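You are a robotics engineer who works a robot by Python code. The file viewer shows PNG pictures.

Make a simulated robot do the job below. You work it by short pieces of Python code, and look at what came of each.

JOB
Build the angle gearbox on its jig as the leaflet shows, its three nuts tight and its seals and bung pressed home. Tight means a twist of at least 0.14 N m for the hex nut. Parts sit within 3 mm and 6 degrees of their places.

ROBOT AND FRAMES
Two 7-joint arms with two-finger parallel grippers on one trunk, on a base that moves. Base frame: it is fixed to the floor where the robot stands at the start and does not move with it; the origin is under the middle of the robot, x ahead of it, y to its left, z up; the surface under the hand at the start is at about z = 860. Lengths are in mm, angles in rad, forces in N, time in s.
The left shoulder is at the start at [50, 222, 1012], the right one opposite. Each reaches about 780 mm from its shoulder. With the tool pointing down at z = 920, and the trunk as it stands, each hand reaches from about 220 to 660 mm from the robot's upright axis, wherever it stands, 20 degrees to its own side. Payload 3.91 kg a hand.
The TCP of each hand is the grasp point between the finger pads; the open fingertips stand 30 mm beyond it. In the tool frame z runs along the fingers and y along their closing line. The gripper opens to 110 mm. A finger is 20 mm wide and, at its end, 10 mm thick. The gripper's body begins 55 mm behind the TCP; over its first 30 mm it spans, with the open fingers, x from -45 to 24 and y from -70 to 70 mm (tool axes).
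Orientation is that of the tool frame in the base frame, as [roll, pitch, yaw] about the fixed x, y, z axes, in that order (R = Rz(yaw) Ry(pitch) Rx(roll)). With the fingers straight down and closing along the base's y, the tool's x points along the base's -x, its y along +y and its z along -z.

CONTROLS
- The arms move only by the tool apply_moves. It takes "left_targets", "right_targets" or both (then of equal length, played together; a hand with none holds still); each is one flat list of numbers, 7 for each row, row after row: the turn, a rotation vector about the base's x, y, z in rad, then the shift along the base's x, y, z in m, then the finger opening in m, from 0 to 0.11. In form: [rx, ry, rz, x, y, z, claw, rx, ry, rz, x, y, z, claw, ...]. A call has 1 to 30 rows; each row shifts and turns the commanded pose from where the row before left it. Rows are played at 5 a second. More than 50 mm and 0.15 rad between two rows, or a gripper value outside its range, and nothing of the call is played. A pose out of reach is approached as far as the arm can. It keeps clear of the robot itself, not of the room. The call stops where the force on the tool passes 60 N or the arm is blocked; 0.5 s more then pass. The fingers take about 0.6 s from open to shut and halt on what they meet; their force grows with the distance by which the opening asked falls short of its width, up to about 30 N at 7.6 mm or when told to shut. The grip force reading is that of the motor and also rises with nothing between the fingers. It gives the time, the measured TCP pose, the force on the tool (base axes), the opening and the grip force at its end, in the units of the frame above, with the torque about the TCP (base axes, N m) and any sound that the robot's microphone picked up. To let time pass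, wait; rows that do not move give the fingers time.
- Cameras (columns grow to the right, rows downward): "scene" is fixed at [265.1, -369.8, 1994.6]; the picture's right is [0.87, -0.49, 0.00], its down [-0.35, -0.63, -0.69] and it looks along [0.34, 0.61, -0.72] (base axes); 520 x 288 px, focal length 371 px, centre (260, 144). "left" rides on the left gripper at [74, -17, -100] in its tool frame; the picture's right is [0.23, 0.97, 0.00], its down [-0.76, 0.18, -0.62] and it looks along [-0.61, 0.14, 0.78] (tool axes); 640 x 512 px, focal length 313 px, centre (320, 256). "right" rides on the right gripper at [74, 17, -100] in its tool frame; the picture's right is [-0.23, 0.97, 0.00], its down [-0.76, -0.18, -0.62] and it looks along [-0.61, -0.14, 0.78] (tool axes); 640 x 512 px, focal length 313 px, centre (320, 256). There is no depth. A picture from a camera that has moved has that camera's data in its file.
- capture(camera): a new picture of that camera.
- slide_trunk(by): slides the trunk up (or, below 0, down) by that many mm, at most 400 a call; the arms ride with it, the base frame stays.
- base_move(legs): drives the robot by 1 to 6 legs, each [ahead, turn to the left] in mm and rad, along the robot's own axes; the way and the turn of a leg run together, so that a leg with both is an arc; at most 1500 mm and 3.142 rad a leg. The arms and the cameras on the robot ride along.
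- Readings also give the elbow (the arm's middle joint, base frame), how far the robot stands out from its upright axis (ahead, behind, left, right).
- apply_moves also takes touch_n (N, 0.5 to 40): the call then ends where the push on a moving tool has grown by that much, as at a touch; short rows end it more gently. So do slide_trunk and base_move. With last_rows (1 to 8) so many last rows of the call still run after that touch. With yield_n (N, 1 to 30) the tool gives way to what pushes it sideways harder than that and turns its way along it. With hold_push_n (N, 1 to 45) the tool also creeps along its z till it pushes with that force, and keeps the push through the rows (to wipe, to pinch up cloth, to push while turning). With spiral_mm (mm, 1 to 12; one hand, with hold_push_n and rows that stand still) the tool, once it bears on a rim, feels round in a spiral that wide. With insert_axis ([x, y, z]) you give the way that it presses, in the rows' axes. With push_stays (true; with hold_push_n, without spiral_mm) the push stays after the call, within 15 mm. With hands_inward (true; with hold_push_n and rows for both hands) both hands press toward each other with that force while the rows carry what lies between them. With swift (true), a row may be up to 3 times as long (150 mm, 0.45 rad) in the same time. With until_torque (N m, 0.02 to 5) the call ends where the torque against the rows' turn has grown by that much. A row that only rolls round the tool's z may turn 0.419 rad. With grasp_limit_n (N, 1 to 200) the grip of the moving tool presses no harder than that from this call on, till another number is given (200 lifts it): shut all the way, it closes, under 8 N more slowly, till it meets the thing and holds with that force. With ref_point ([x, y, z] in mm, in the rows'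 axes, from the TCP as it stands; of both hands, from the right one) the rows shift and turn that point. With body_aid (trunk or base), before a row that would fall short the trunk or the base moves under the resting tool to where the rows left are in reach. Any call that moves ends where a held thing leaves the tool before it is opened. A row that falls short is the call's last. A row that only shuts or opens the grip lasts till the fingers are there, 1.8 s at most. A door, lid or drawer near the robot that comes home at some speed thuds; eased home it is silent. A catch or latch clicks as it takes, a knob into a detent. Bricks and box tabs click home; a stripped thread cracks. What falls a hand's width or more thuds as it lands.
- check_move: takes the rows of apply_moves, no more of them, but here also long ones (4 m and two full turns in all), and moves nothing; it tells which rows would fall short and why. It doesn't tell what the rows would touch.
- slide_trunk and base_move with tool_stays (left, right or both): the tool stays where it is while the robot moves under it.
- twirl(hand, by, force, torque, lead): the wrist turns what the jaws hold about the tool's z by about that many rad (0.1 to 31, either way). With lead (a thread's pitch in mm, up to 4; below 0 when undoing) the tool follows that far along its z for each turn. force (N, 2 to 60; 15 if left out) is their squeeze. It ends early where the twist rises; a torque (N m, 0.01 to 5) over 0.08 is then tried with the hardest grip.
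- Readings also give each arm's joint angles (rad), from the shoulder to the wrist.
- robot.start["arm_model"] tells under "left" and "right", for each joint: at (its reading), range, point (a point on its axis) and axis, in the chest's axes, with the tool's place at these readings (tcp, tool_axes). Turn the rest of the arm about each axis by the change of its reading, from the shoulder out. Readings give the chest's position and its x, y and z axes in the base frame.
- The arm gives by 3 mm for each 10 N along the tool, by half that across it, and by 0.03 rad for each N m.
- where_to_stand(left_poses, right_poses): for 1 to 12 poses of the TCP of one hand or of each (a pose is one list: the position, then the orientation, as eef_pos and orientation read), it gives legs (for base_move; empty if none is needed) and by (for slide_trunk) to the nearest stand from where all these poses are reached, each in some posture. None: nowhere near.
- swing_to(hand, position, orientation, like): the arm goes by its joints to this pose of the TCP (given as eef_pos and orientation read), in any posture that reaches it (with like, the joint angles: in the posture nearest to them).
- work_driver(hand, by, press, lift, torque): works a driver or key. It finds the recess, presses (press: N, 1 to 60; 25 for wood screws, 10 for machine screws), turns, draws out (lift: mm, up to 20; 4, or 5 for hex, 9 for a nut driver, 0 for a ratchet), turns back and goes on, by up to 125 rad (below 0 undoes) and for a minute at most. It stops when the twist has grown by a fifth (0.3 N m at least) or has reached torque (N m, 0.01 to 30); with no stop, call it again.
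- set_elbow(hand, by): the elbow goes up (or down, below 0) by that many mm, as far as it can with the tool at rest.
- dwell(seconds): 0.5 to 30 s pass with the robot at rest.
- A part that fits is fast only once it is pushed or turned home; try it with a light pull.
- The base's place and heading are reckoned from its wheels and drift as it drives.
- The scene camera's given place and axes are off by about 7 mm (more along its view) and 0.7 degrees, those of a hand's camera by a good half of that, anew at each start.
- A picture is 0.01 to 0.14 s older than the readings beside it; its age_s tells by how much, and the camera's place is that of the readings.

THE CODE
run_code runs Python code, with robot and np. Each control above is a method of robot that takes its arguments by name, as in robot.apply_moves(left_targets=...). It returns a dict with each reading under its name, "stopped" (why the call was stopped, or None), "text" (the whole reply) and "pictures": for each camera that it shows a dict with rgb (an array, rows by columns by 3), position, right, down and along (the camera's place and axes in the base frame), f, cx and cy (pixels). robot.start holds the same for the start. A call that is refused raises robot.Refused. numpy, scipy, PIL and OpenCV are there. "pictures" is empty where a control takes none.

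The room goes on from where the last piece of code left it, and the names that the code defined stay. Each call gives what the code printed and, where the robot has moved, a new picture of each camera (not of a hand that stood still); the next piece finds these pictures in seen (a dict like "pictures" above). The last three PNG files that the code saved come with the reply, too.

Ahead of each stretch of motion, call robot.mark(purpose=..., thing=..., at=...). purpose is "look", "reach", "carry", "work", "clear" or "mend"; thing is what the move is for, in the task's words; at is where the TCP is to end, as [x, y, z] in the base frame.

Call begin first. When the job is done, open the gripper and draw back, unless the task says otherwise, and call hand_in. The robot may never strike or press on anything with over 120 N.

Request:
begin()

```text
The code runs in /workdir/runs/start0.
clock: 0.0
left_eef_pos: [311.2, 337.9, 1213.3]
left_orientation: [3.141, 0.002, 3.14]
left_wrist_force: [0.0, -1.0, 0.0]
left_wrist_torque: [0.0, 0.0, 0.01]
left_finger_gap: 110.1
left_grip_force: 0.0
left_joint angles: [0.035, 2.56, 0.389, 1.339, 2.564, -2.011, 0.202]
left_elbow: [61.9, 379.5, 1264.7]
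right_eef_pos: [464.8, 24.3, 1084.4]
right_orientation: [3.141, 0.0, 3.142]
right_wrist_force: [-0.4, 0.1, -0.5]
right_wrist_torque: [-0.01, 0.02, -0.04]
right_finger_gap: 109.9
right_grip_force: 0.1
right_joint angles: [2.033, -0.058, -1.346, 0.852, 1.817, -2.011, 1.019]
right_elbow: [312.1, -184.8, 1146.0]
trunk travel left (down, up): [-254.0, 229.0]
robot x, y, heading: [0.8, -0.9, 0.002]
stands out: [512.0, 293.0, 448.0, 293.0]
chest position: [0.0, 0.1, 1012.9]
chest axes: [[1.0, 0.0, 0.0], [0.0, 1.0, 0.0], [0.0, 0.0, 1.0]]
at 0 s; pictures: scene, right, left
```

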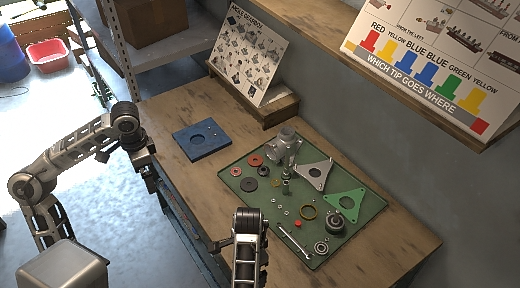

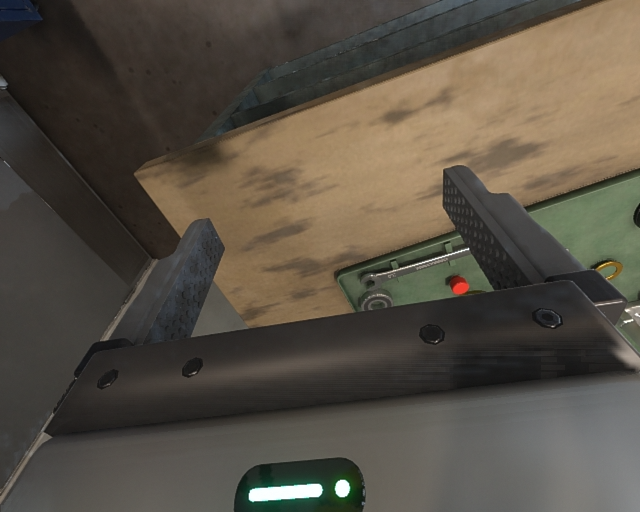

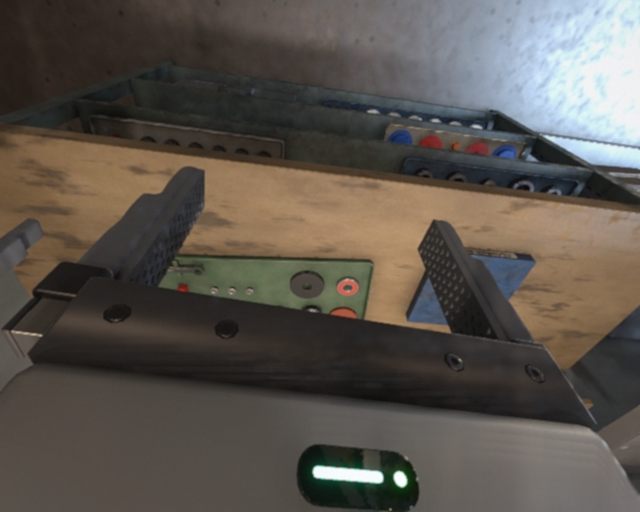

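```python
from PIL import Image
import json
print(robot.start.keys())
print(robot.start['arm_model'])
for k,v in robot.start['pictures'].items():
    print(k,{a:(b if a!='rgb' else b.shape) for a,b in v.items()})
p=robot.start['pictures']['scene']
im=Image.fromarray(p['rgb'])
im.crop((160,100,400,280)).resize((1440,1080),Image.LANCZOS).save('a.png')
im.crop((195,0,315,120)).resize((1080,1080),Image.LANCZOS).save('b.png')
im.resize((1560,864),Image.LANCZOS).save('c.png')
import os; print(os.listdir('.'))
```

```text
dict_keys(['stopped', 'text', 'clock', 'left_eef_pos', 'left_orientation', 'left_wrist_force', 'left_wrist_torque', 'left_finger_gap', 'left_grip_force', 'left_joint angles', 'left_elbow', 'right_eef_pos', 'right_orientation', 'right_wrist_force', 'right_wrist_torque', 'right_finger_gap', 'right_grip_force', 'right_joint angles', 'right_elbow', 'trunk travel left (down, up)', 'robot x, y, heading', 'stands out', 'chest position', 'chest axes', 'pictures', 'arm_model'])
{'left': {'at': [0.03543, 2.55987, 0.38834, 1.33814, 2.56319, -2.0101, 0.20193], 'range': [[-1.15192, 2.96706], [-0.40143, 2.56563], [-2.56563, 2.56563], [0.03491, 2.51327], [-2.86234, 2.86234], [-2.00713, 2.00713], [-3.00197, 3.00197]], 'point': [[50.0, 157.8, 0.0], [50.0, 222.2, 0.0], [47.4, 271.3, 74.5], [59.5, 379.4, 253.3], [136.4, 374.9, 307.8], [309.9, 339.4, 391.4], [310.0, 339.4, 336.4]], 'axis': [[0.0, -1.0, 0.0], [0.9994, 0.0, 0.0354], [0.0296, -0.5494, -0.835], [0.3964, 0.7733, -0.4948], [-0.886, 0.1812, -0.4268], [-0.2006, -0.9797, 0.0005], [-0.0015, 0.0008, 1.0]], 'slides': [False, False, False, False, False, False, False], 'tcp': [310.2, 339.2, 201.4], 'tool_axes': [[-1.0, 0.0, -0.0015], [0.0, 1.0, -0.0008], [0.0015, -0.0008, -1.0]]}, 'right': {'at': [2.03383, -0.0576, -1.34565,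 0.85224, 1.81741, -2.00992, 1.01927], 'range': [[-1.15192, 2.96706], [-0.40143, 2.56563], [-2.56563, 2.56563], [0.03491, 2.51327], [-2.86234, 2.86234], [-2.00713, 2.00713], [-3.00197, 3.00197]], 'point': [[50.0, -157.8, 0.0], [50.0, -222.2, 0.0], [129.7, -217.1, 39.8], [312.8, -185.7, 136.2], [372.0, -126.6, 179.8], [465.1, 24.3, 263.0], [465.1, 24.3, 208.0]], 'axis': [[0.0, -1.0, 0.0], [0.4466, 0.0, -0.8947], [0.8932, 0.0575, 0.4459], [-0.4239, -0.2229, 0.8779], [0.4752, 0.7704, 0.425], [0.8512, -0.5248, -0.0003], [-0.0004, 0.0, -1.0]], 'slides': [False, False, False, False, False, False, False], 'tcp': [465.0, 24.3, 73.0], 'tool_axes': [[-1.0, 0.0009, 0.0004], [0.0009, 1.0, 0.0], [-0.0004, 0.0, -1.0]]}}
scene {'position': array([ 265.1, -369.8, 1994.6]), 'right': array([ 0.8721, -0.4894,  0.    ]), 'down': array([-0.3522, -0.6276, -0.6943]), 'along': array([ 0.3398,  0.6055, -0.7197]), 'f': 370.7, 'cx': 260.0, 'cy': 144.0, 'age_s': 0.024, 'rgb': (288, 520, 3)}
right {'position': array([ 390.5,   42.7, 1185.6]), 'right': array([ 2.284e-01,  9.735e-01, -2.000e-04]), 'down': array([ 0.7618, -0.1787,  0.6227]), 'along': array([ 0.6063, -0.1423, -0.7824]), 'f': 313.0, 'cx': 320.0, 'cy': 256.0, 'age_s': 0.028, 'rgb': (512, 640, 3)}
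left {'position': array([ 238.6,  321.2, 1312.9]), 'right': array([-0.2256,  0.9742, -0.0012]), 'down': array([0.7606, 0.177 , 0.6247]), 'along': array([ 0.6088,  0.14  , -0.7809]), 'f': 313.0, 'cx': 320.0, 'cy': 256.0, 'age_s': 0.055, 'rgb': (512, 640, 3)}
['now.json', '.link', '.new', 'a.png', '.mark', 'c.png', '.shown', 'printed.txt', 'pics', 'b.png']
at 0 s; pictures: a.png, b.png, c.png
```

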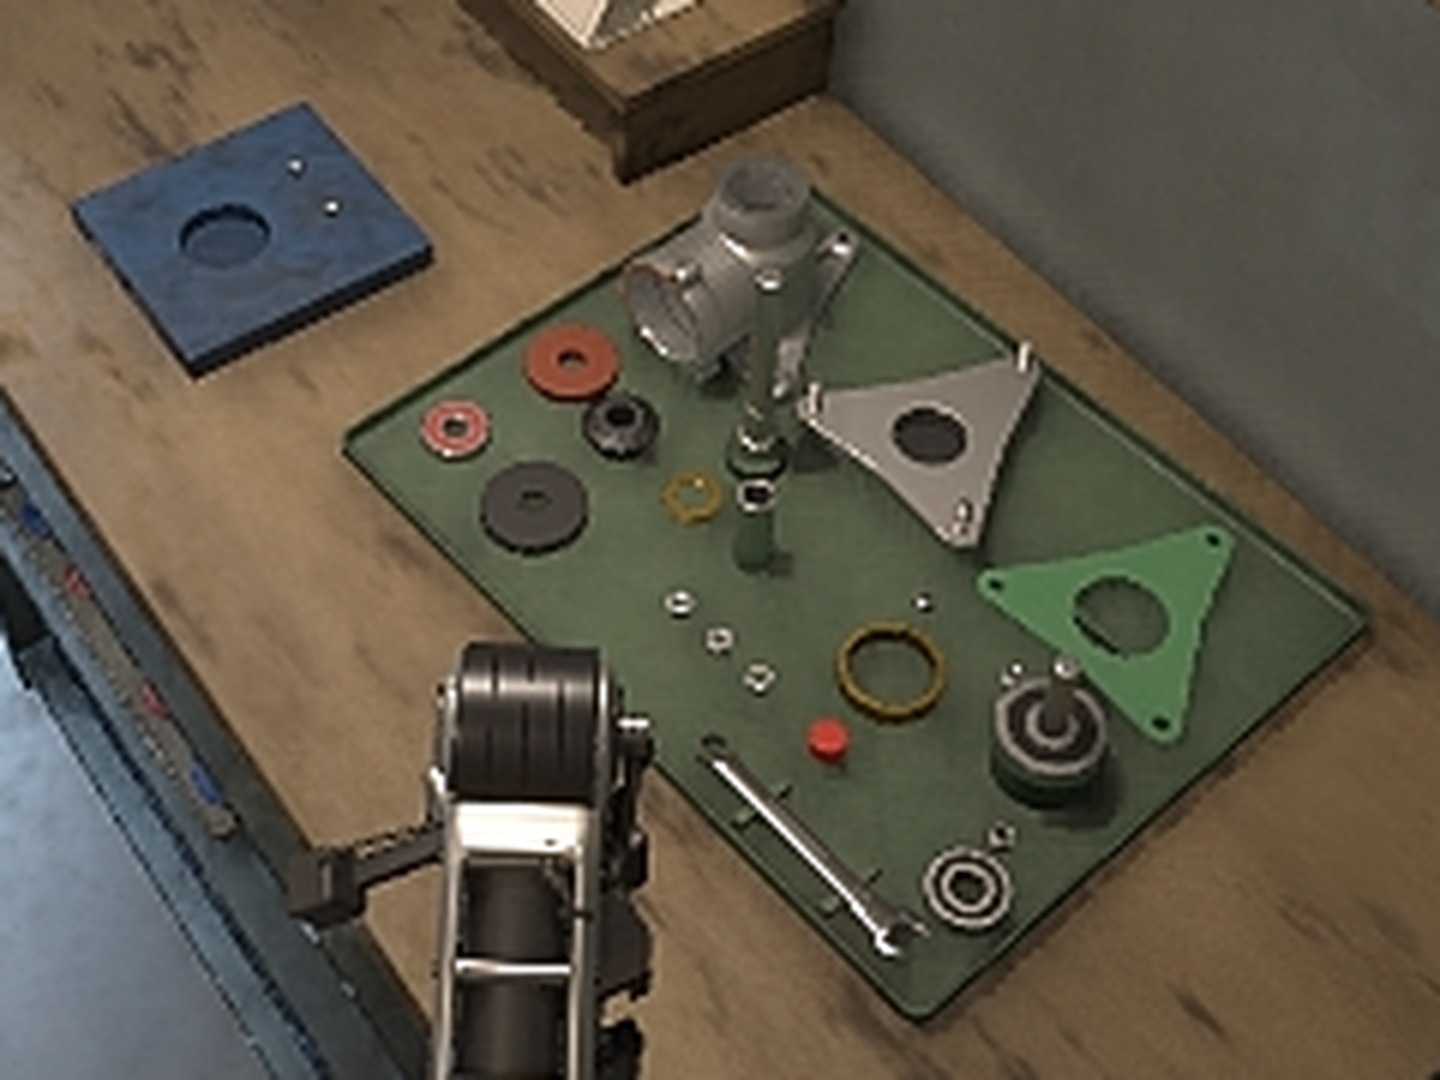

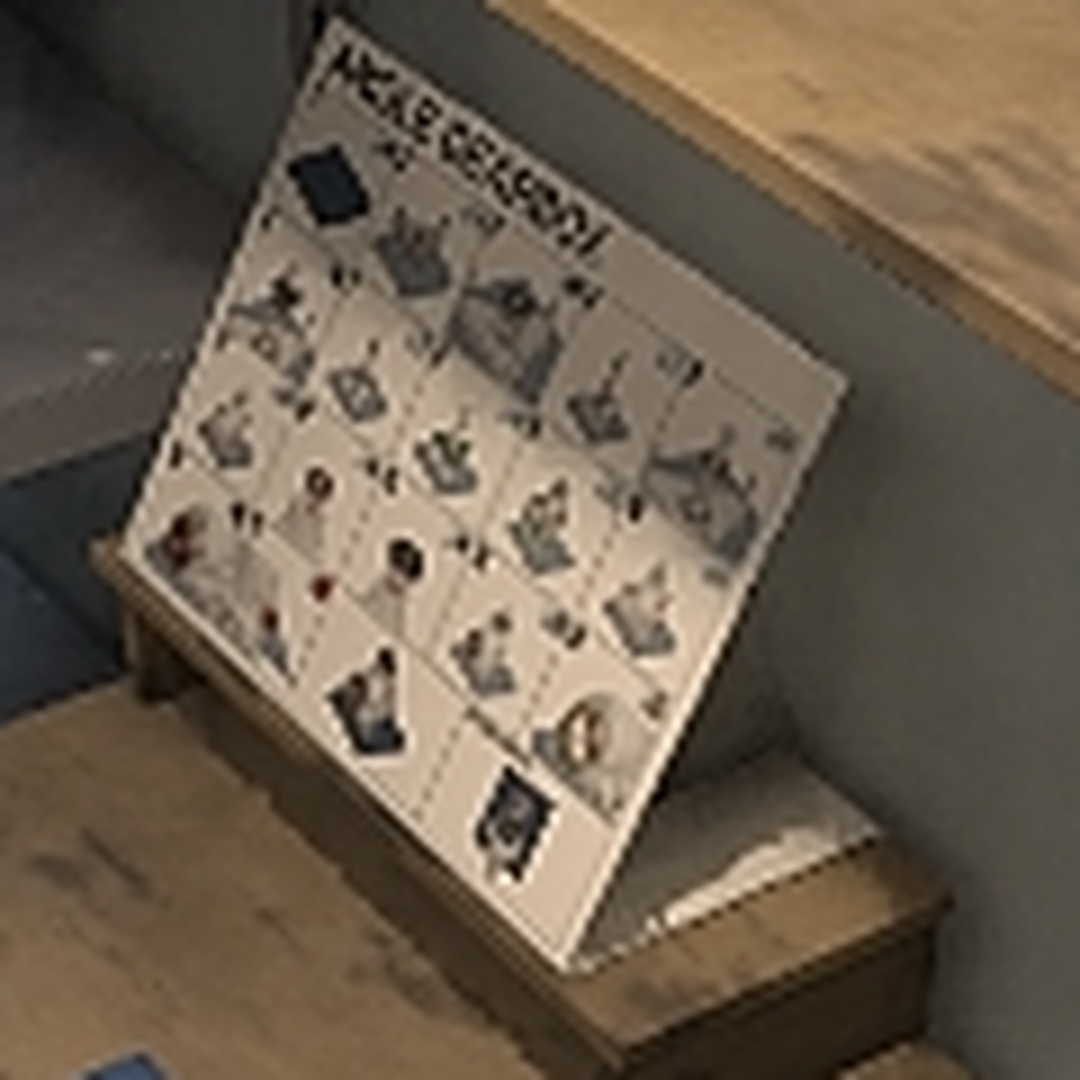

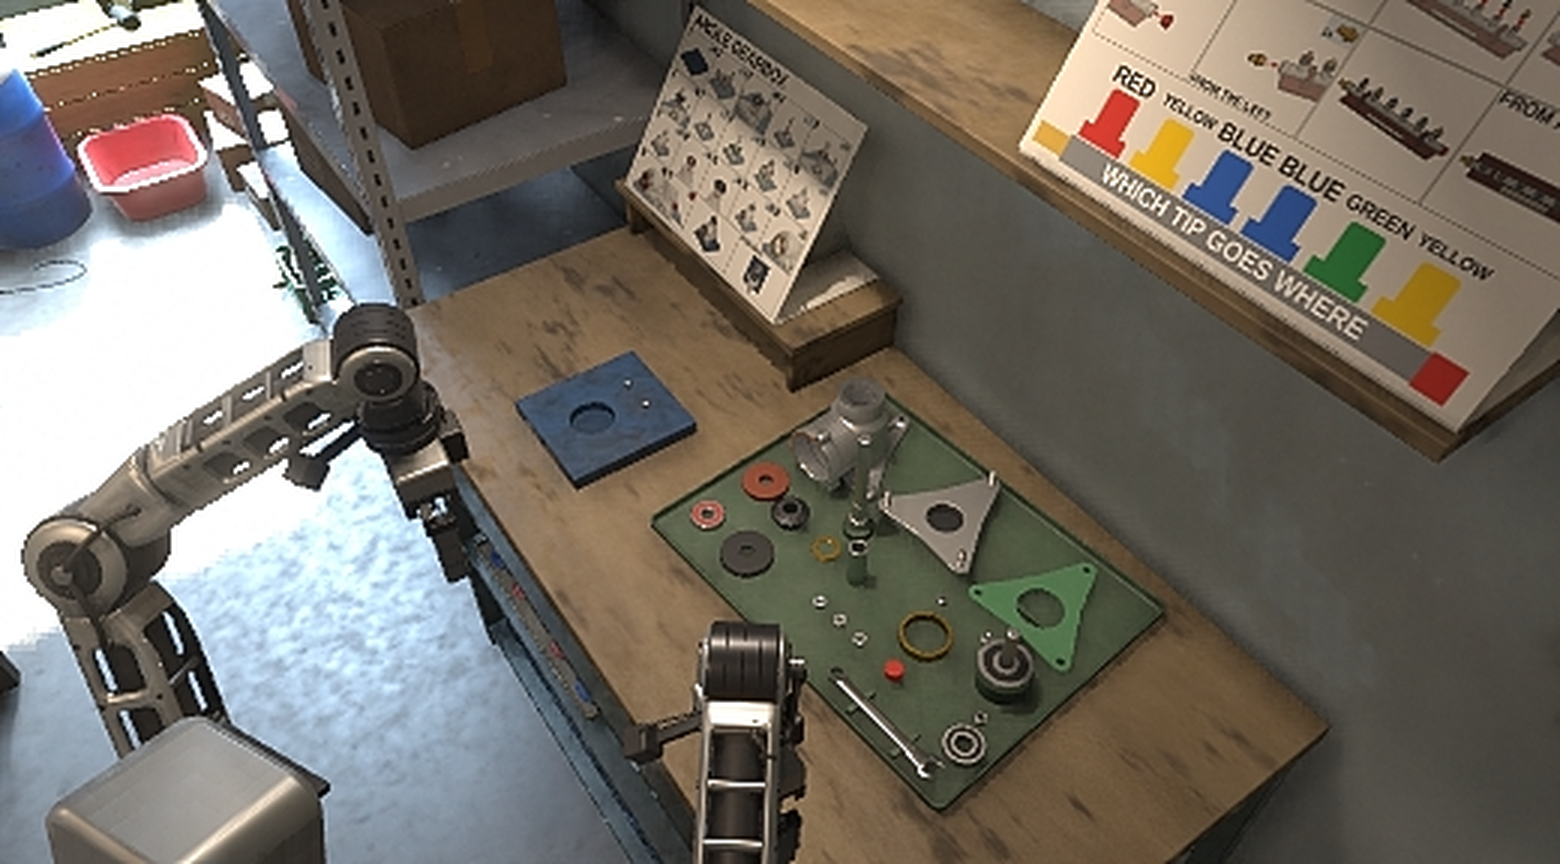

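```python
from scipy.spatial.transform import Rotation as Rot
import cv2
np.set_printoptions(precision=3,suppress=True,linewidth=160)
def ray(p,u,v):
    d=np.array(p['along'])+np.array(p['right'])*(u-p['cx'])/p['f']+np.array(p['down'])*(v-p['cy'])/p['f']
    return np.array(p['position'],float),d/np.linalg.norm(d)
def bp(p,u,v,z):
    o,d=ray(p,u,v); return o+d*(z-o[2])/d[2]
def proj(p,X):
    d=np.array(X,float)-p['position']
    w=d@p['along']
    return np.stack([p['cx']+p['f']*(d@p['right'])/w,p['cy']+p['f']*(d@p['down'])/w],-1)
S0=robot.start['pictures']['scene']
def c3(u,v,z): return bp(S0,u/3,v/3,z)
for n,(u,v,z) in dict(tbl_fl=(410,308,860),tbl_br=(1328,730,860),tbl_b=(895,348,860),tbl_f=(690,790,860),jig1=(517,405,875),jig2=(633,352,875),jig3=(696,420,875),jig4=(577,480,875),jigc=(592,416,875),
  tray1=(653,522,865),tray2=(940,808,865),tray3=(1165,610,865),shelf_foot=(791,391,860),shelf_foot2=(634,233,860),post=(410,305,860)).items():
    print(n,c3(u,v,z))
for z in (900,920,940,960):
    print(z,c3(779,322,z),c3(627,183,z),c3(791,348,z))
print(os.listdir('pics'))
```

```text
tbl_fl [ 422.177 1111.067  860.   ]
tbl_br [1110.854 -124.064  860.   ]
tbl_b [1041.473  654.341  860.   ]
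tbl_f [452.569 163.182 860.   ]
jig1 [491.473 803.374 875.   ]
jig2 [682.779 825.998 875.   ]
jig3 [701.692 650.81  875.   ]
jig4 [512.13  627.453 875.   ]
jigc [576.569 730.162 875.   ]
tray1 [573.317 519.158 865.   ]
tray2 [674.825  12.356 865.   ]
tray3 [1060.935   86.514  865.   ]
shelf_foot [855.872 649.876 860.   ]
shelf_foot2 [ 814.489 1120.334  860.   ]
post [ 424.319 1118.398  860.   ]
900 [893.676 753.369 900.   ] [ 844.513 1208.047  900.   ] [880.314 693.313 900.   ]
920 [882.191 732.847 920.   ] [ 833.926 1179.218  920.   ] [869.073 673.889 920.   ]
940 [870.706 712.325 940.   ] [ 823.339 1150.388  940.   ] [857.833 654.464 940.   ]
960 [859.221 691.803 960.   ] [ 812.753 1121.558  960.   ] [846.592 635.039 960.   ]
['001_scene.png', '001_right.png', '000_scene.png', '000_left.json', '001_right.json', '000_left.png', '000_scene.json', '000_right.png', '001_left.png', '001_left.json', '001_scene.json', '000_right.json']
at 0 s; pictures: none, as the robot has not moved
```

```python
def tri(obs):
    A=np.zeros((3,3));b=np.zeros(3)
    for p,u,v in obs:
        o,d=ray(p,u,v);M=np.eye(3)-np.outer(d,d);A+=M;b+=M@o
    X=np.linalg.solve(A,b)
    return X,[np.round(proj(p,X)-[u,v],1) for p,u,v in obs]
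L0=robot.start['pictures']['left'];R0=robot.start['pictures']['right']
print('bung',tri([(S0,298,223.3),(R0,459,286),(L0,183,288)]))
print('traycorner',tri([(S0,217.7,174),(L0,373,261)]))
print('traycorner',tri([(S0,313.3,269.5),(R0,335,275)]))
print('small bearing',tri([(S0,235.8,171.5),(L0,347.5,286.5)]))
print('jig',tri([(S0,172.5,135),(L0,535,262)]))
for u,v in [(135,175),(300,125),(600,5),(245,325)]: print(bp(R0,u,v,860))
for u,v in [(0,125),(300,170),(640,208),(560,370)]: print(bp(L0,u,v,860))
Image.fromarray(L0['rgb']).resize((1600,1280),Image.LANCZOS).save('a.png')
Image.fromarray(R0['rgb']).resize((1600,1280),Image.LANCZOS).save('b.png')
Image.fromarray(S0['rgb']).crop((100,120,280,288)).resize((1260,1176),Image.LANCZOS).save('c.png')
```

```text
bung (array([713.882, 160.861, 885.336]), [array([0.4, 2. ]), array([ 3.8, -1.1]), array([0. , 2.4])])
traycorner (array([563.536, 494.573, 889.228]), [array([-0.2,  1.3]), array([1.4, 2.5])])
traycorner (array([664.379,   2.143, 883.248]), [array([-0.2,  1.5]), array([2.7, 2.2])])
small bearing (array([627.255, 465.868, 896.552]), [array([-0.1,  1.3]), array([1.4, 2.4])])
jig (array([482.792, 749.713, 916.413]), [array([0.6, 1.6]), array([4.1, 2.4])])
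[ 485.119 -189.033  860.   ]
[475.683   2.207 860.   ]
[441.227 264.146 860.   ]
[ 753.667 -166.749  860.   ]
[465.288 -83.387 860.   ]
[435.569 335.046 860.   ]
[373.508 893.224 860.   ]
[ 821.044 1098.613  860.   ]
at 0 s; pictures: a.png, b.png, c.png
```

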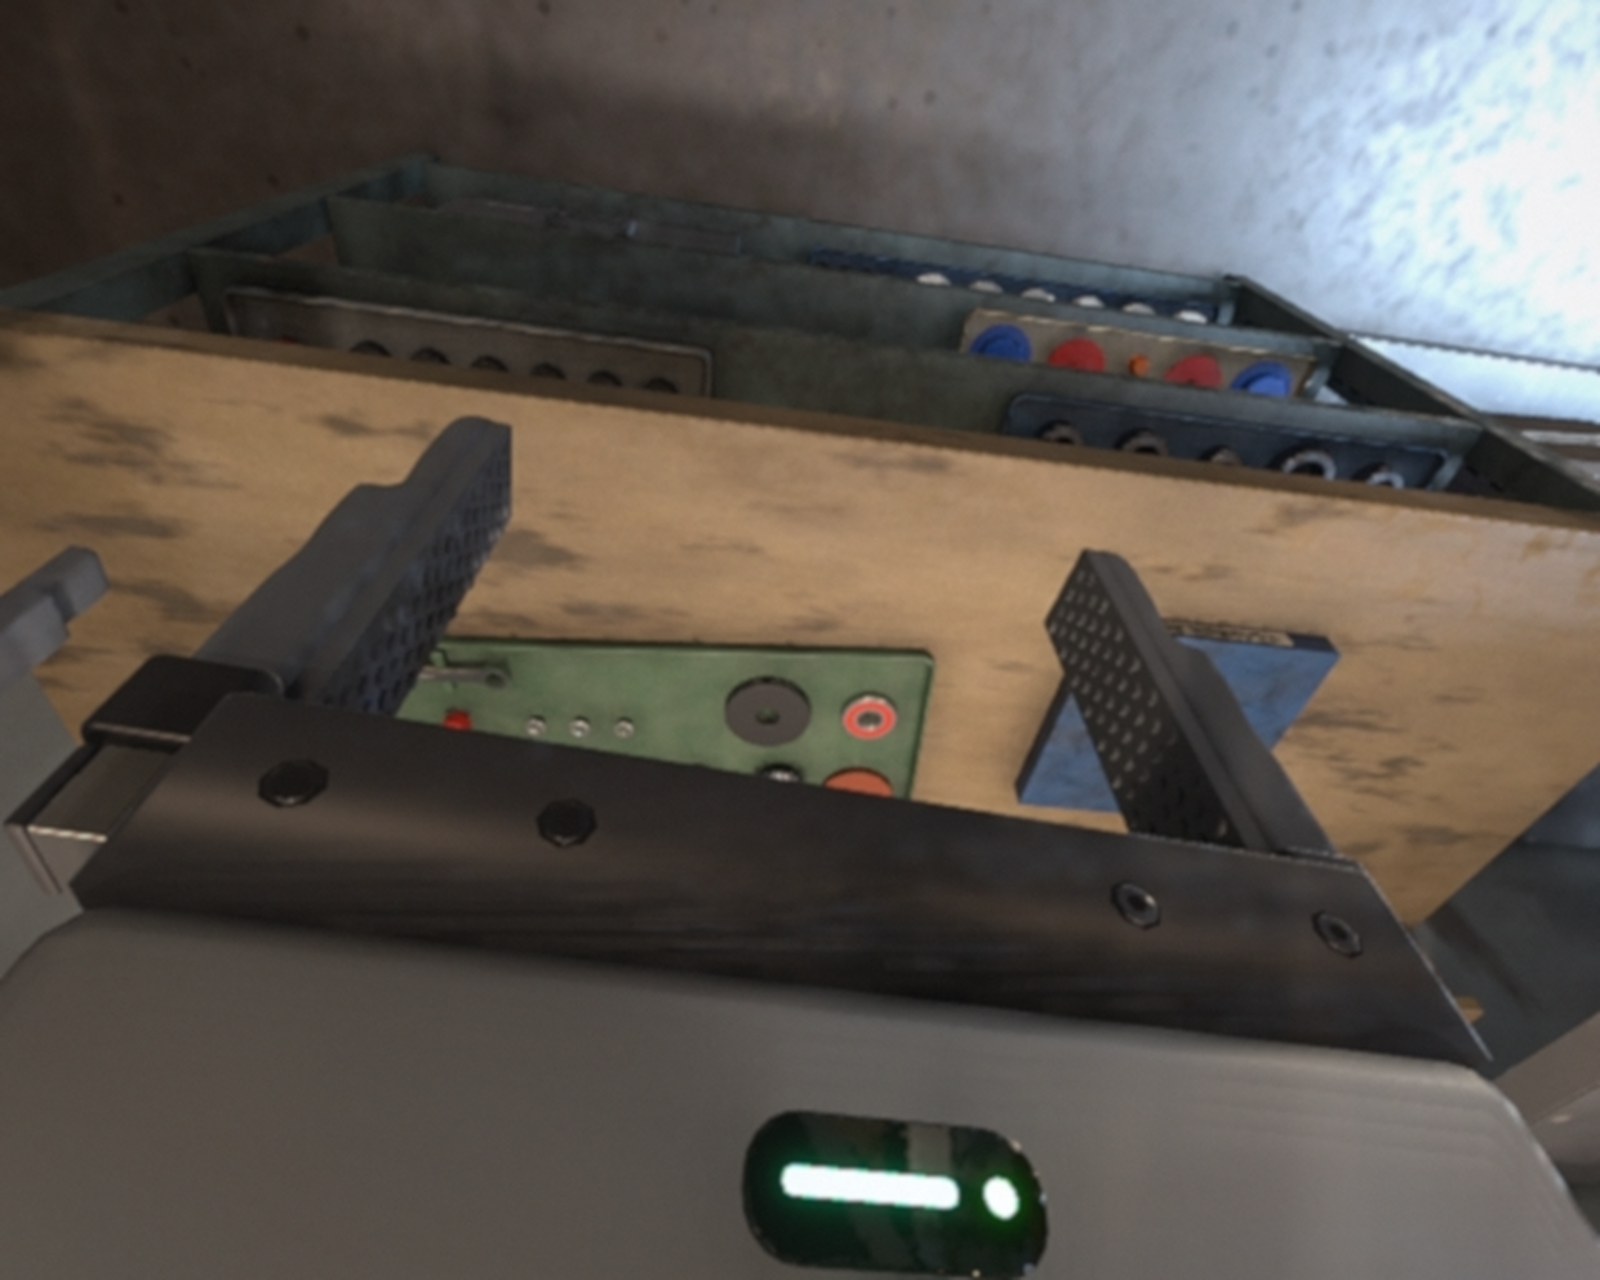

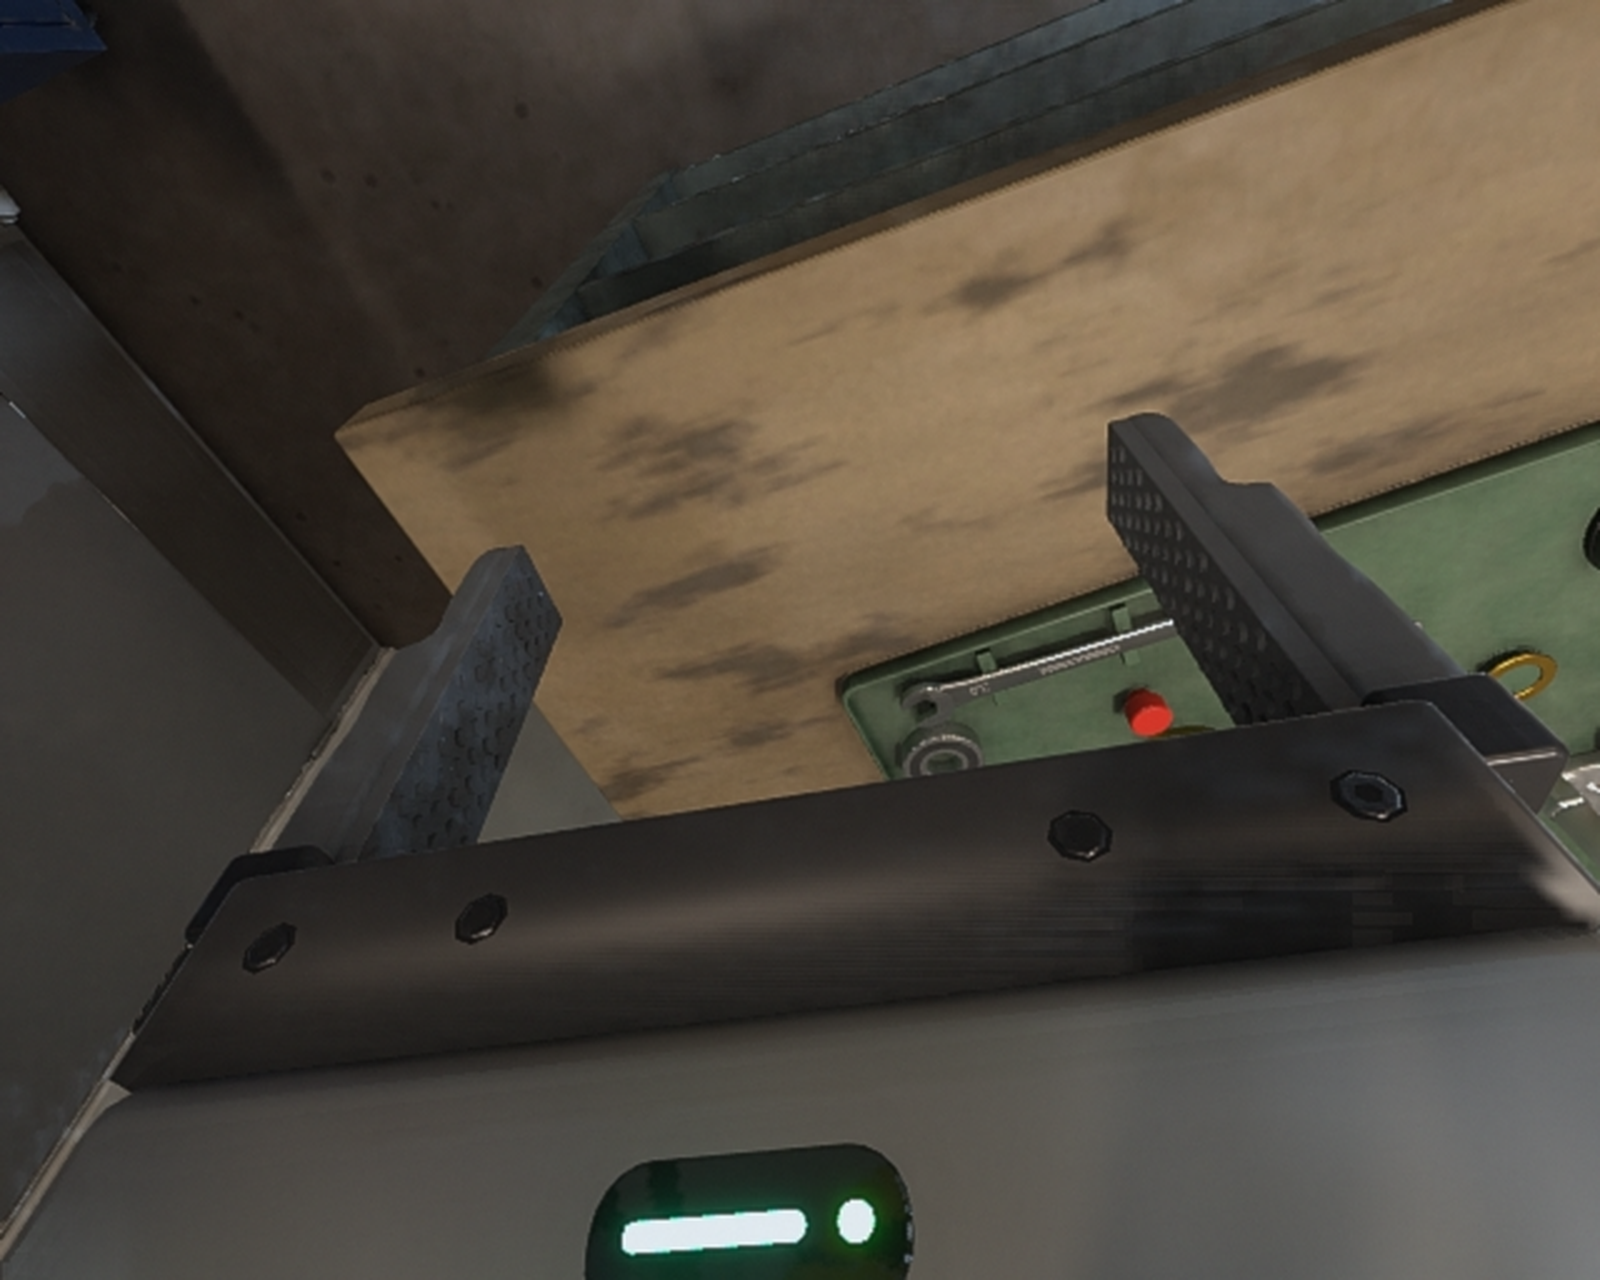

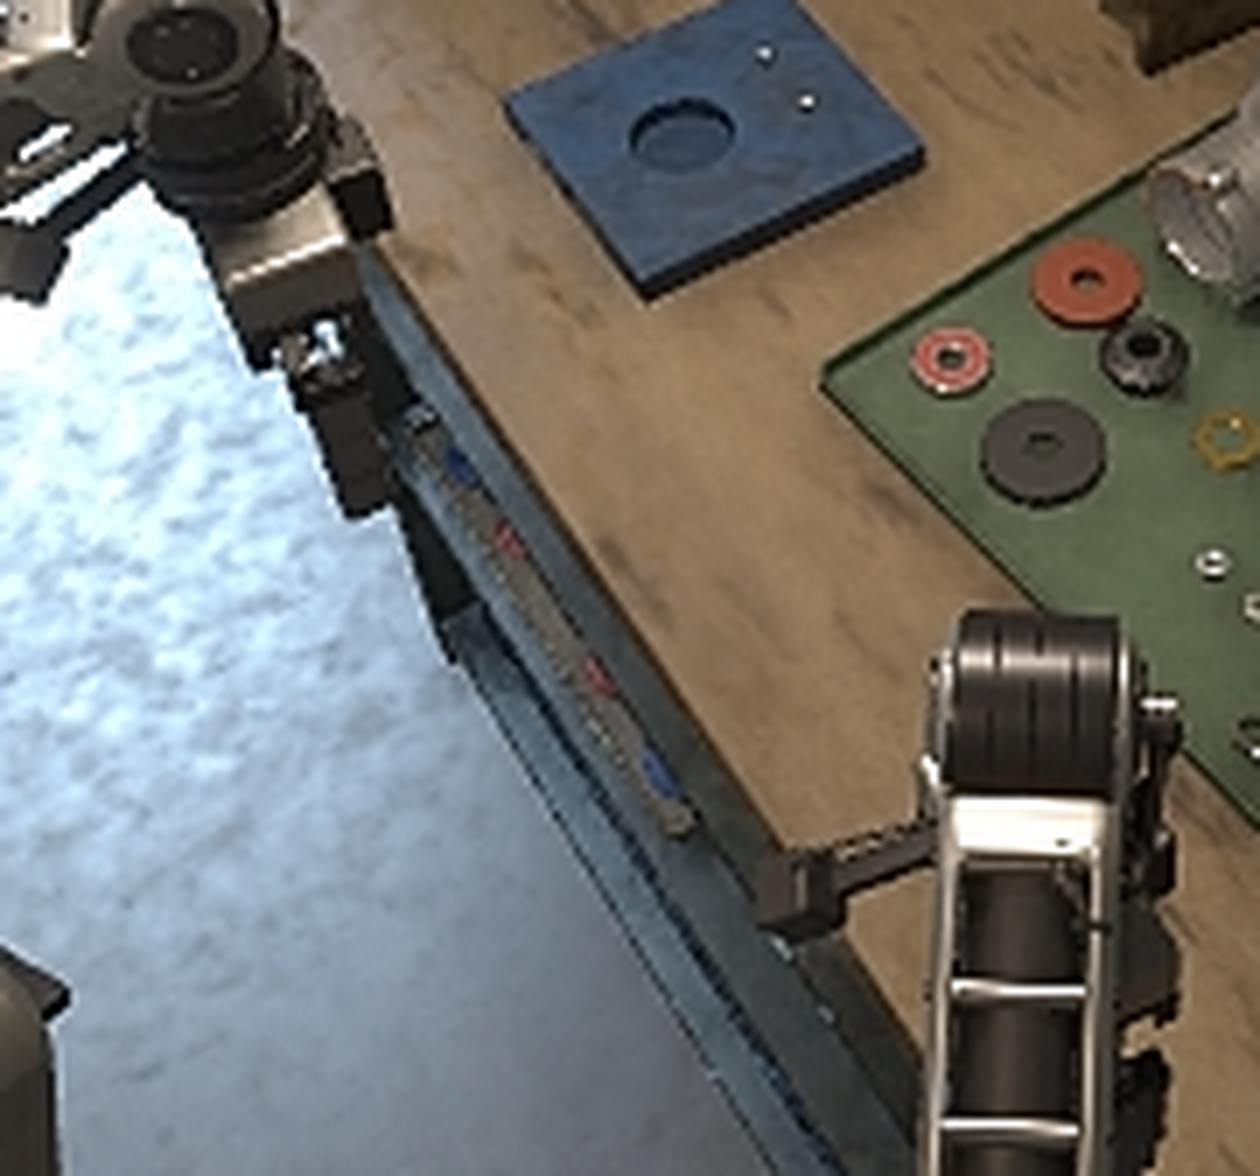

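```python
def c6(u,v,z): return bp(S0,160+u/6,100+v/6,z)
parts=dict(redbrg=(455,428,880),greyseal=(534,505,880),orangeseal=(571,360,880),gear=(621,422,890),shim=(692,497,875),sleeve=(755,568,872),shaft=(757,470,872),housing=(760,290,900),cover=(930,436,880),gasket=(1120,615,875),
 nut1=(680,602,878),nut2=(719,638,878),nut3=(759,677,878),bung=(828,740,888),ring=(891,668,880),ball=(923,602,876),pinion=(1050,770,875),small=(1015,672,878),nut4=(1002,833,878),bearing=(968,886,882),spanner=(805,845,885))
th=0.103
U=np.array([np.cos(th),np.sin(th),0]);V=np.array([-np.sin(th),np.cos(th),0])
for n,a in parts.items():
    X=c6(*a);print(n,X.round(0),'depth',round(X@U),'along',round(X@V))
for u,v in [(0,0),(0,100),(0,200),(0,225),(0,288),(100,288),(60,80),(110,110),(150,205)]:
    print((u,v),bp(S0,u,v,0).round(),bp(S0,u,v,1200).round())
print(bp(R0,40,18,0),bp(R0,0,40,0),bp(R0,155,260,0),bp(R0,0,495,0),bp(R0,268,70,0),bp(L0,170,63,0),bp(L0,493,112,0))
AM=robot.start['arm_model']
def fk(hand,q,full=False):
    m=AM[hand];R=np.eye(3);t=np.zeros(3);pts=[];axs=[]
    for i in range(7):
        a=R@np.array(m['axis'][i]);p=R@np.array(m['point'][i])+t
        pts.append(p);axs.append(a)
        Ri=Rot.from_rotvec(a/np.linalg.norm(a)*(q[i]-m['at'][i])).as_matrix()
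        R=Ri@R;t=Ri@(t-p)+p
    P=R@np.array(m['tcp'])+t;T=R@np.array(m['tool_axes']).T
    return (P,T,np.array(pts),np.array(axs)) if full else (P,T)
print(fk('right',np.zeros(7),True))
print(fk('left',np.zeros(7),True))
```

```text
redbrg [637. 485. 880.] depth 683 along 417
greyseal [652. 404. 880.] depth 690 along 335
orangeseal [731. 500. 880.] depth 778 along 422
gear [729. 429. 890.] depth 769 along 352
shim [744. 364. 875.] depth 778 along 286
sleeve [751. 299. 872.] depth 778 along 221
shaft [793. 365. 872.] depth 826 along 281
housing [864. 477. 900.] depth 909 along 385
cover [902. 328. 880.] depth 931 along 234
gasket [924. 159. 875.] depth 936 along 64
nut1 [695. 297. 878.] depth 722 along 224
nut2 [702. 263. 878.] depth 725 along 189
nut3 [708. 228. 878.] depth 728 along 154
bung [716. 167. 888.] depth 729 along 92
ring [779. 194. 880.] depth 795 along 112
ball [825. 225. 876.] depth 844 along 139
pinion [821.  94. 875.] depth 827 along 9
small [842. 156. 878.] depth 854 along 69
nut4 [772.  74. 878.] depth 775 along -6
bearing [735.  55. 882.] depth 736 along -21
spanner [669. 118. 885.] depth 678 along 49
(0, 0) [-334. 4916.    0.] [  27. 1736. 1200.]
(0, 100) [-455. 2833.    0.] [ -22.  906. 1200.]
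(0, 200) [-521. 1696.    0.] [ -48.  453. 1200.]
(0, 225) [-533. 1488.    0.] [ -53.  370. 1200.]
(0, 288) [-559. 1051.    0.] [ -63.  196. 1200.]
(100, 288) [-85. 785.   0.] [ 126.   90. 1200.]
(60, 80) [  33. 2882.    0.] [ 172.  926. 1200.]
(110, 110) [ 324. 2248.    0.] [ 288.  673. 1200.]
(150, 205) [ 320. 1179.    0.] [ 287.  247. 1200.]
[ 223.119 -785.6      0.   ] [ 240.898 -949.526    0.   ] [1149.372 -964.424    0.   ] [ 4080.04  -4882.002     0.   ] [ 509.487 -160.838    0.   ] [ 517.867 -169.942    0.   ] [ 403.403 1054.464    0.   ]
(array([  49.91 , -222.296, -775.626]), array([[-1., -0., -0.],
       [-0.,  1.,  0.],
       [ 0.,  0., -1.]]), array([[  50.   , -157.8  ,    0.   ],
       [  50.   , -222.2  ,    0.   ],
       [  50.01 , -222.237,  -89.231],
       [  69.966, -222.263, -297.573],
       [  50.001, -222.276, -389.767],
       [  49.955, -222.295, -585.626],
       [  49.963, -222.309, -640.626]]), array([[ 0., -1.,  0.],
       [-1.,  0.,  0.],
       [-0., -0., -1.],
       [-0., -1.,  0.],
       [ 0., -0., -1.],
       [ 0., -1., -0.],
       [-0.,  0., -1.]]))
(array([  49.905,  222.169, -775.643]), array([[-1., -0., -0.],
       [-0.,  1.,  0.],
       [ 0.,  0., -1.]]), array([[  50.   ,  157.8  ,    0.   ],
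       [  50.   ,  222.2  ,    0.   ],
       [  50.037,  222.136,  -89.263],
       [  69.965,  222.22 , -297.6  ],
       [  49.921,  222.185, -389.808],
       [  49.921,  222.19 , -585.643],
       [  49.923,  222.243, -640.643]]), array([[ 0., -1.,  0.],
       [ 1.,  0., -0.],
       [ 0., -0.,  1.],
       [-0., -1., -0.],
       [ 0., -0.,  1.],
       [ 0., -1., -0.],
       [ 0., -0.,  1.]]))
at 0 s; pictures: none, as the robot has not moved
```

```python
def show(r,keys=('clock','right_eef_pos','right_orientation','right_wrist_force','right_wrist_torque','right_finger_gap','right_grip_force','right_joint angles','right_elbow')):
    print('stopped:',r['stopped'])
    for k in keys: print(' ',k,r.get(k))
robot.mark(purpose='look',thing='leaflet',at=[720,850,1150])
r=robot.base_move(legs=[[0,1.1]])
print(r['text'])
```

```text
clock: 3.2
left_eef_pos: [-171.7, 426.8, 1213.1]
left_orientation: [-3.138, 0.001, -2.015]
left_wrist_force: [0.1, -0.3, -0.7]
left_wrist_torque: [-0.01, 0.0, 0.0]
left_finger_gap: 110.1
left_grip_force: 0.2
left_joint angles: [0.035, 2.559, 0.389, 1.339, 2.562, -2.009, 0.202]
left_elbow: [-318.7, 223.2, 1265.9]
right_eef_pos: [179.3, 429.8, 1083.9]
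right_orientation: [3.141, 0.0, -2.016]
right_wrist_force: [-0.8, -0.3, 0.1]
right_wrist_torque: [-0.01, 0.03, -0.01]
right_finger_gap: 109.9
right_grip_force: 0.1
right_joint angles: [2.033, -0.058, -1.344, 0.853, 1.817, -2.011, 1.019]
right_elbow: [303.2, 202.1, 1146.4]
trunk travel left (down, up): [-254.0, 229.0]
robot x, y, heading: [1.9, 0.4, 1.122]
stands out: [512.0, 293.0, 448.0, 293.0]
chest position: [0.2, 0.2, 1012.9]
chest axes: [[0.4309, 0.9024, -0.0002], [-0.9024, 0.4309, 0.0002], [0.0002, 0.0001, 1.0]]
at 3 s; pictures: scene, right, left
```

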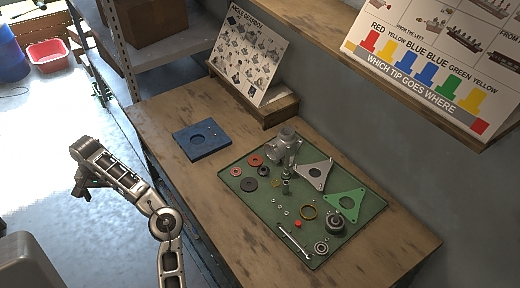

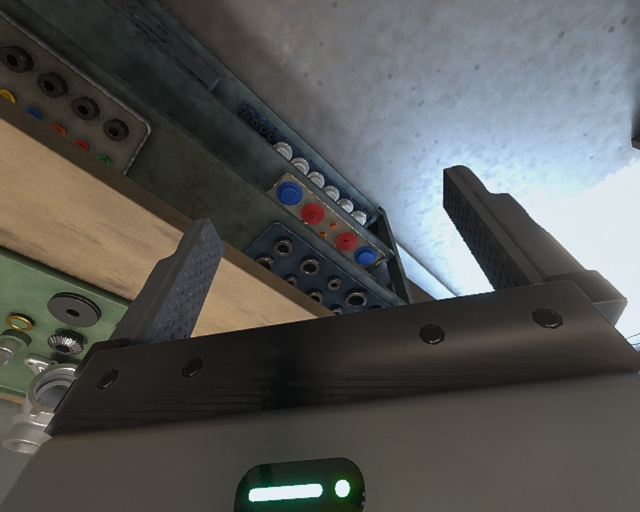

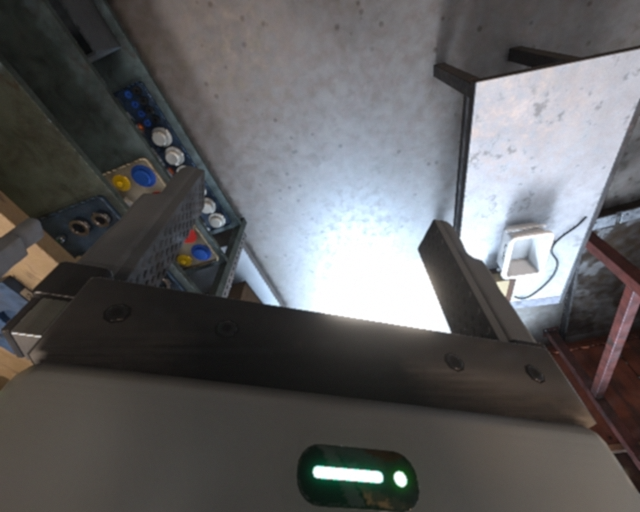

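```python
L1=seen['left'];R1=seen['right']
def dv(X): return np.round([X@U,X@V,X[2]])
print('other table foot',bp(L1,436,70,0),bp(L1,510,52,0))
for z in (750,850,900): print(z,bp(L1,475,82,z),bp(L1,462,235,z))
print('bench foot',dv(bp(L1,244,221,0)),dv(bp(R1,382,208,0)),tri([(L1,244,221),(R1,382,208),(L0,493,112)]))
for u,v in [(0,118),(100,178),(260,275),(330,315)]: print('edge',dv(bp(R1,u,v,860)))
print('grey seal',tri([(R1,74,310),(L0,306.5,285),(S0,249,184.2)]))
print('grey seal',tri([(R1,74,310),(L0,306.5,285)]))
print('shim',tri([(R1,19,322),(R0,608,270)]))
# lowest shelf edge
for z in (0,100,150):print(z,[dv(bp(L1,u,v,z)) for u,v in [(105,10),(150,75),(200,160)]])
Image.fromarray(R1['rgb']).crop((0,260,200,470)).resize((1200,1260),Image.LANCZOS).save('a.png')
```

```text
other table foot [-560.235  618.806   -0.   ] [-814.722  618.056   -0.   ]
750 [-408.34   497.079  750.   ] [-406.51   799.762  750.   ]
850 [-369.15   471.422  850.   ] [-367.644  720.39   850.   ]
900 [-349.554  458.593  900.   ] [-348.211  680.704  900.   ]
bench foot [ 465. 1037.    0.] [ 452. 1025.    0.] (array([ 393.551, 1128.518, -109.341]), [array([ 0.6, -2. ]), array([-5.6,  3.2]), array([ 5.9, -5.1])])
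edge [451. 196. 860.]
edge [445. 290. 860.]
edge [432. 505. 860.]
edge [420. 634. 860.]
grey seal (array([656.826, 407.701, 865.415]), [array([-11.4,  -0. ]), array([ 8.7, -1.6]), array([0.8, 1.2])])
grey seal (array([707.856, 411.742, 822.926]), [array([-6.7, -5. ]), array([5.7, 1.7])])
shim (array([773.233, 378.132, 846.593]), [array([ 0.1, -0.3]), array([0.3, 0.3])])
0 [array([528., 155.,  -0.]), array([506., 360.,   0.]), array([505., 699.,   0.])]
100 [array([476., 172., 100.]), array([456., 361., 100.]), array([455., 674., 100.])]
150 [array([450., 180., 150.]), array([431., 362., 150.]), array([430., 661., 150.])]
at 3 s; pictures: a.png
```

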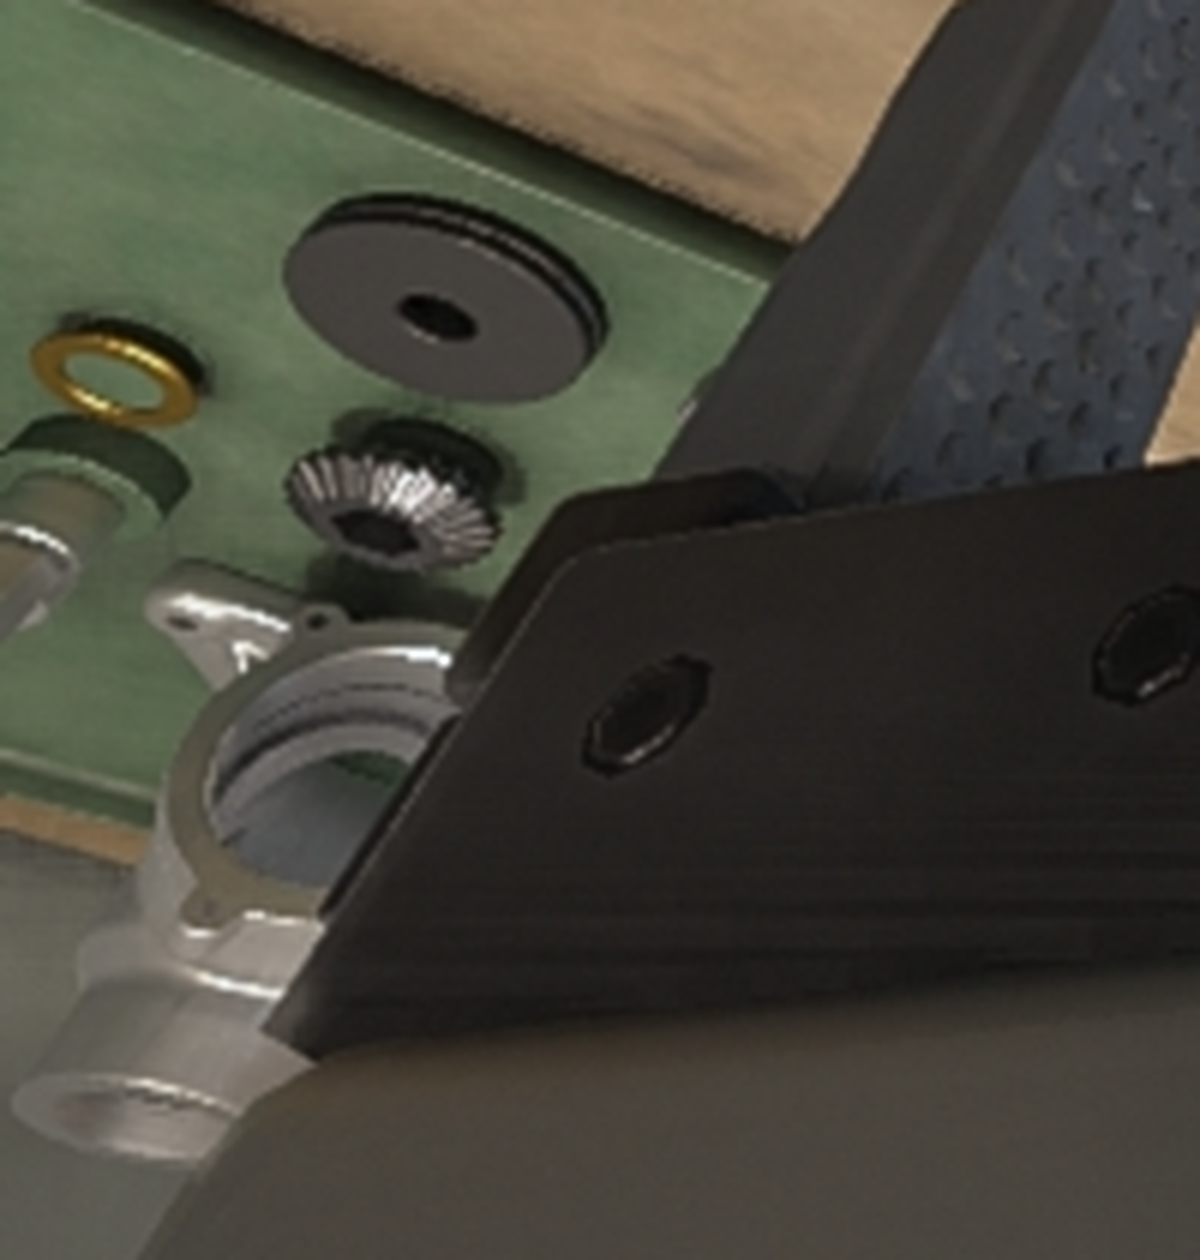

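```python
from PIL import ImageDraw
def Rof(r,h='right'): return Rot.from_euler('xyz',r[h+'_orientation']).as_matrix()
def crop(p,box,s,pts=(),name='a.png',gamma=1.0):
    a=p['rgb'] if gamma==1 else (255*(p['rgb']/255.)**gamma).astype(np.uint8)
    im=Image.fromarray(a).crop(box).resize((int((box[2]-box[0])*s),int((box[3]-box[1])*s)),Image.BICUBIC)
    d=ImageDraw.Draw(im)
    for q in pts:
        x=(q[0]-box[0])*s;y=(q[1]-box[1])*s
        d.line([x-4,y,x+4,y],fill=(255,0,0));d.line([x,y-4,x,y+4],fill=(255,0,0))
    im.save(name);return im
def handpts(r,h):
    P=np.array(r[h+'_eef_pos']);R=Rof(r,h)
    return [P+R@np.array(a) for a in [(0,60,30),(0,-60,30),(0,0,-190),(74,17 if h=='right' else -17,-100)]]+[np.array(r[h+'_elbow'])]
crop(seen['scene'],(50,110,230,288),6,[proj(S0,x) for x in handpts(r,'right')],'a.png')
crop(S0,(0,80,300,288),5,[proj(S0,x) for x in handpts(robot.start,'right')+handpts(robot.start,'left')],'b.png')
crop(R1,(0,80,420,360),3.5,[],'c.png')
```

```text
at 3 s; pictures: a.png, b.png, c.png
```

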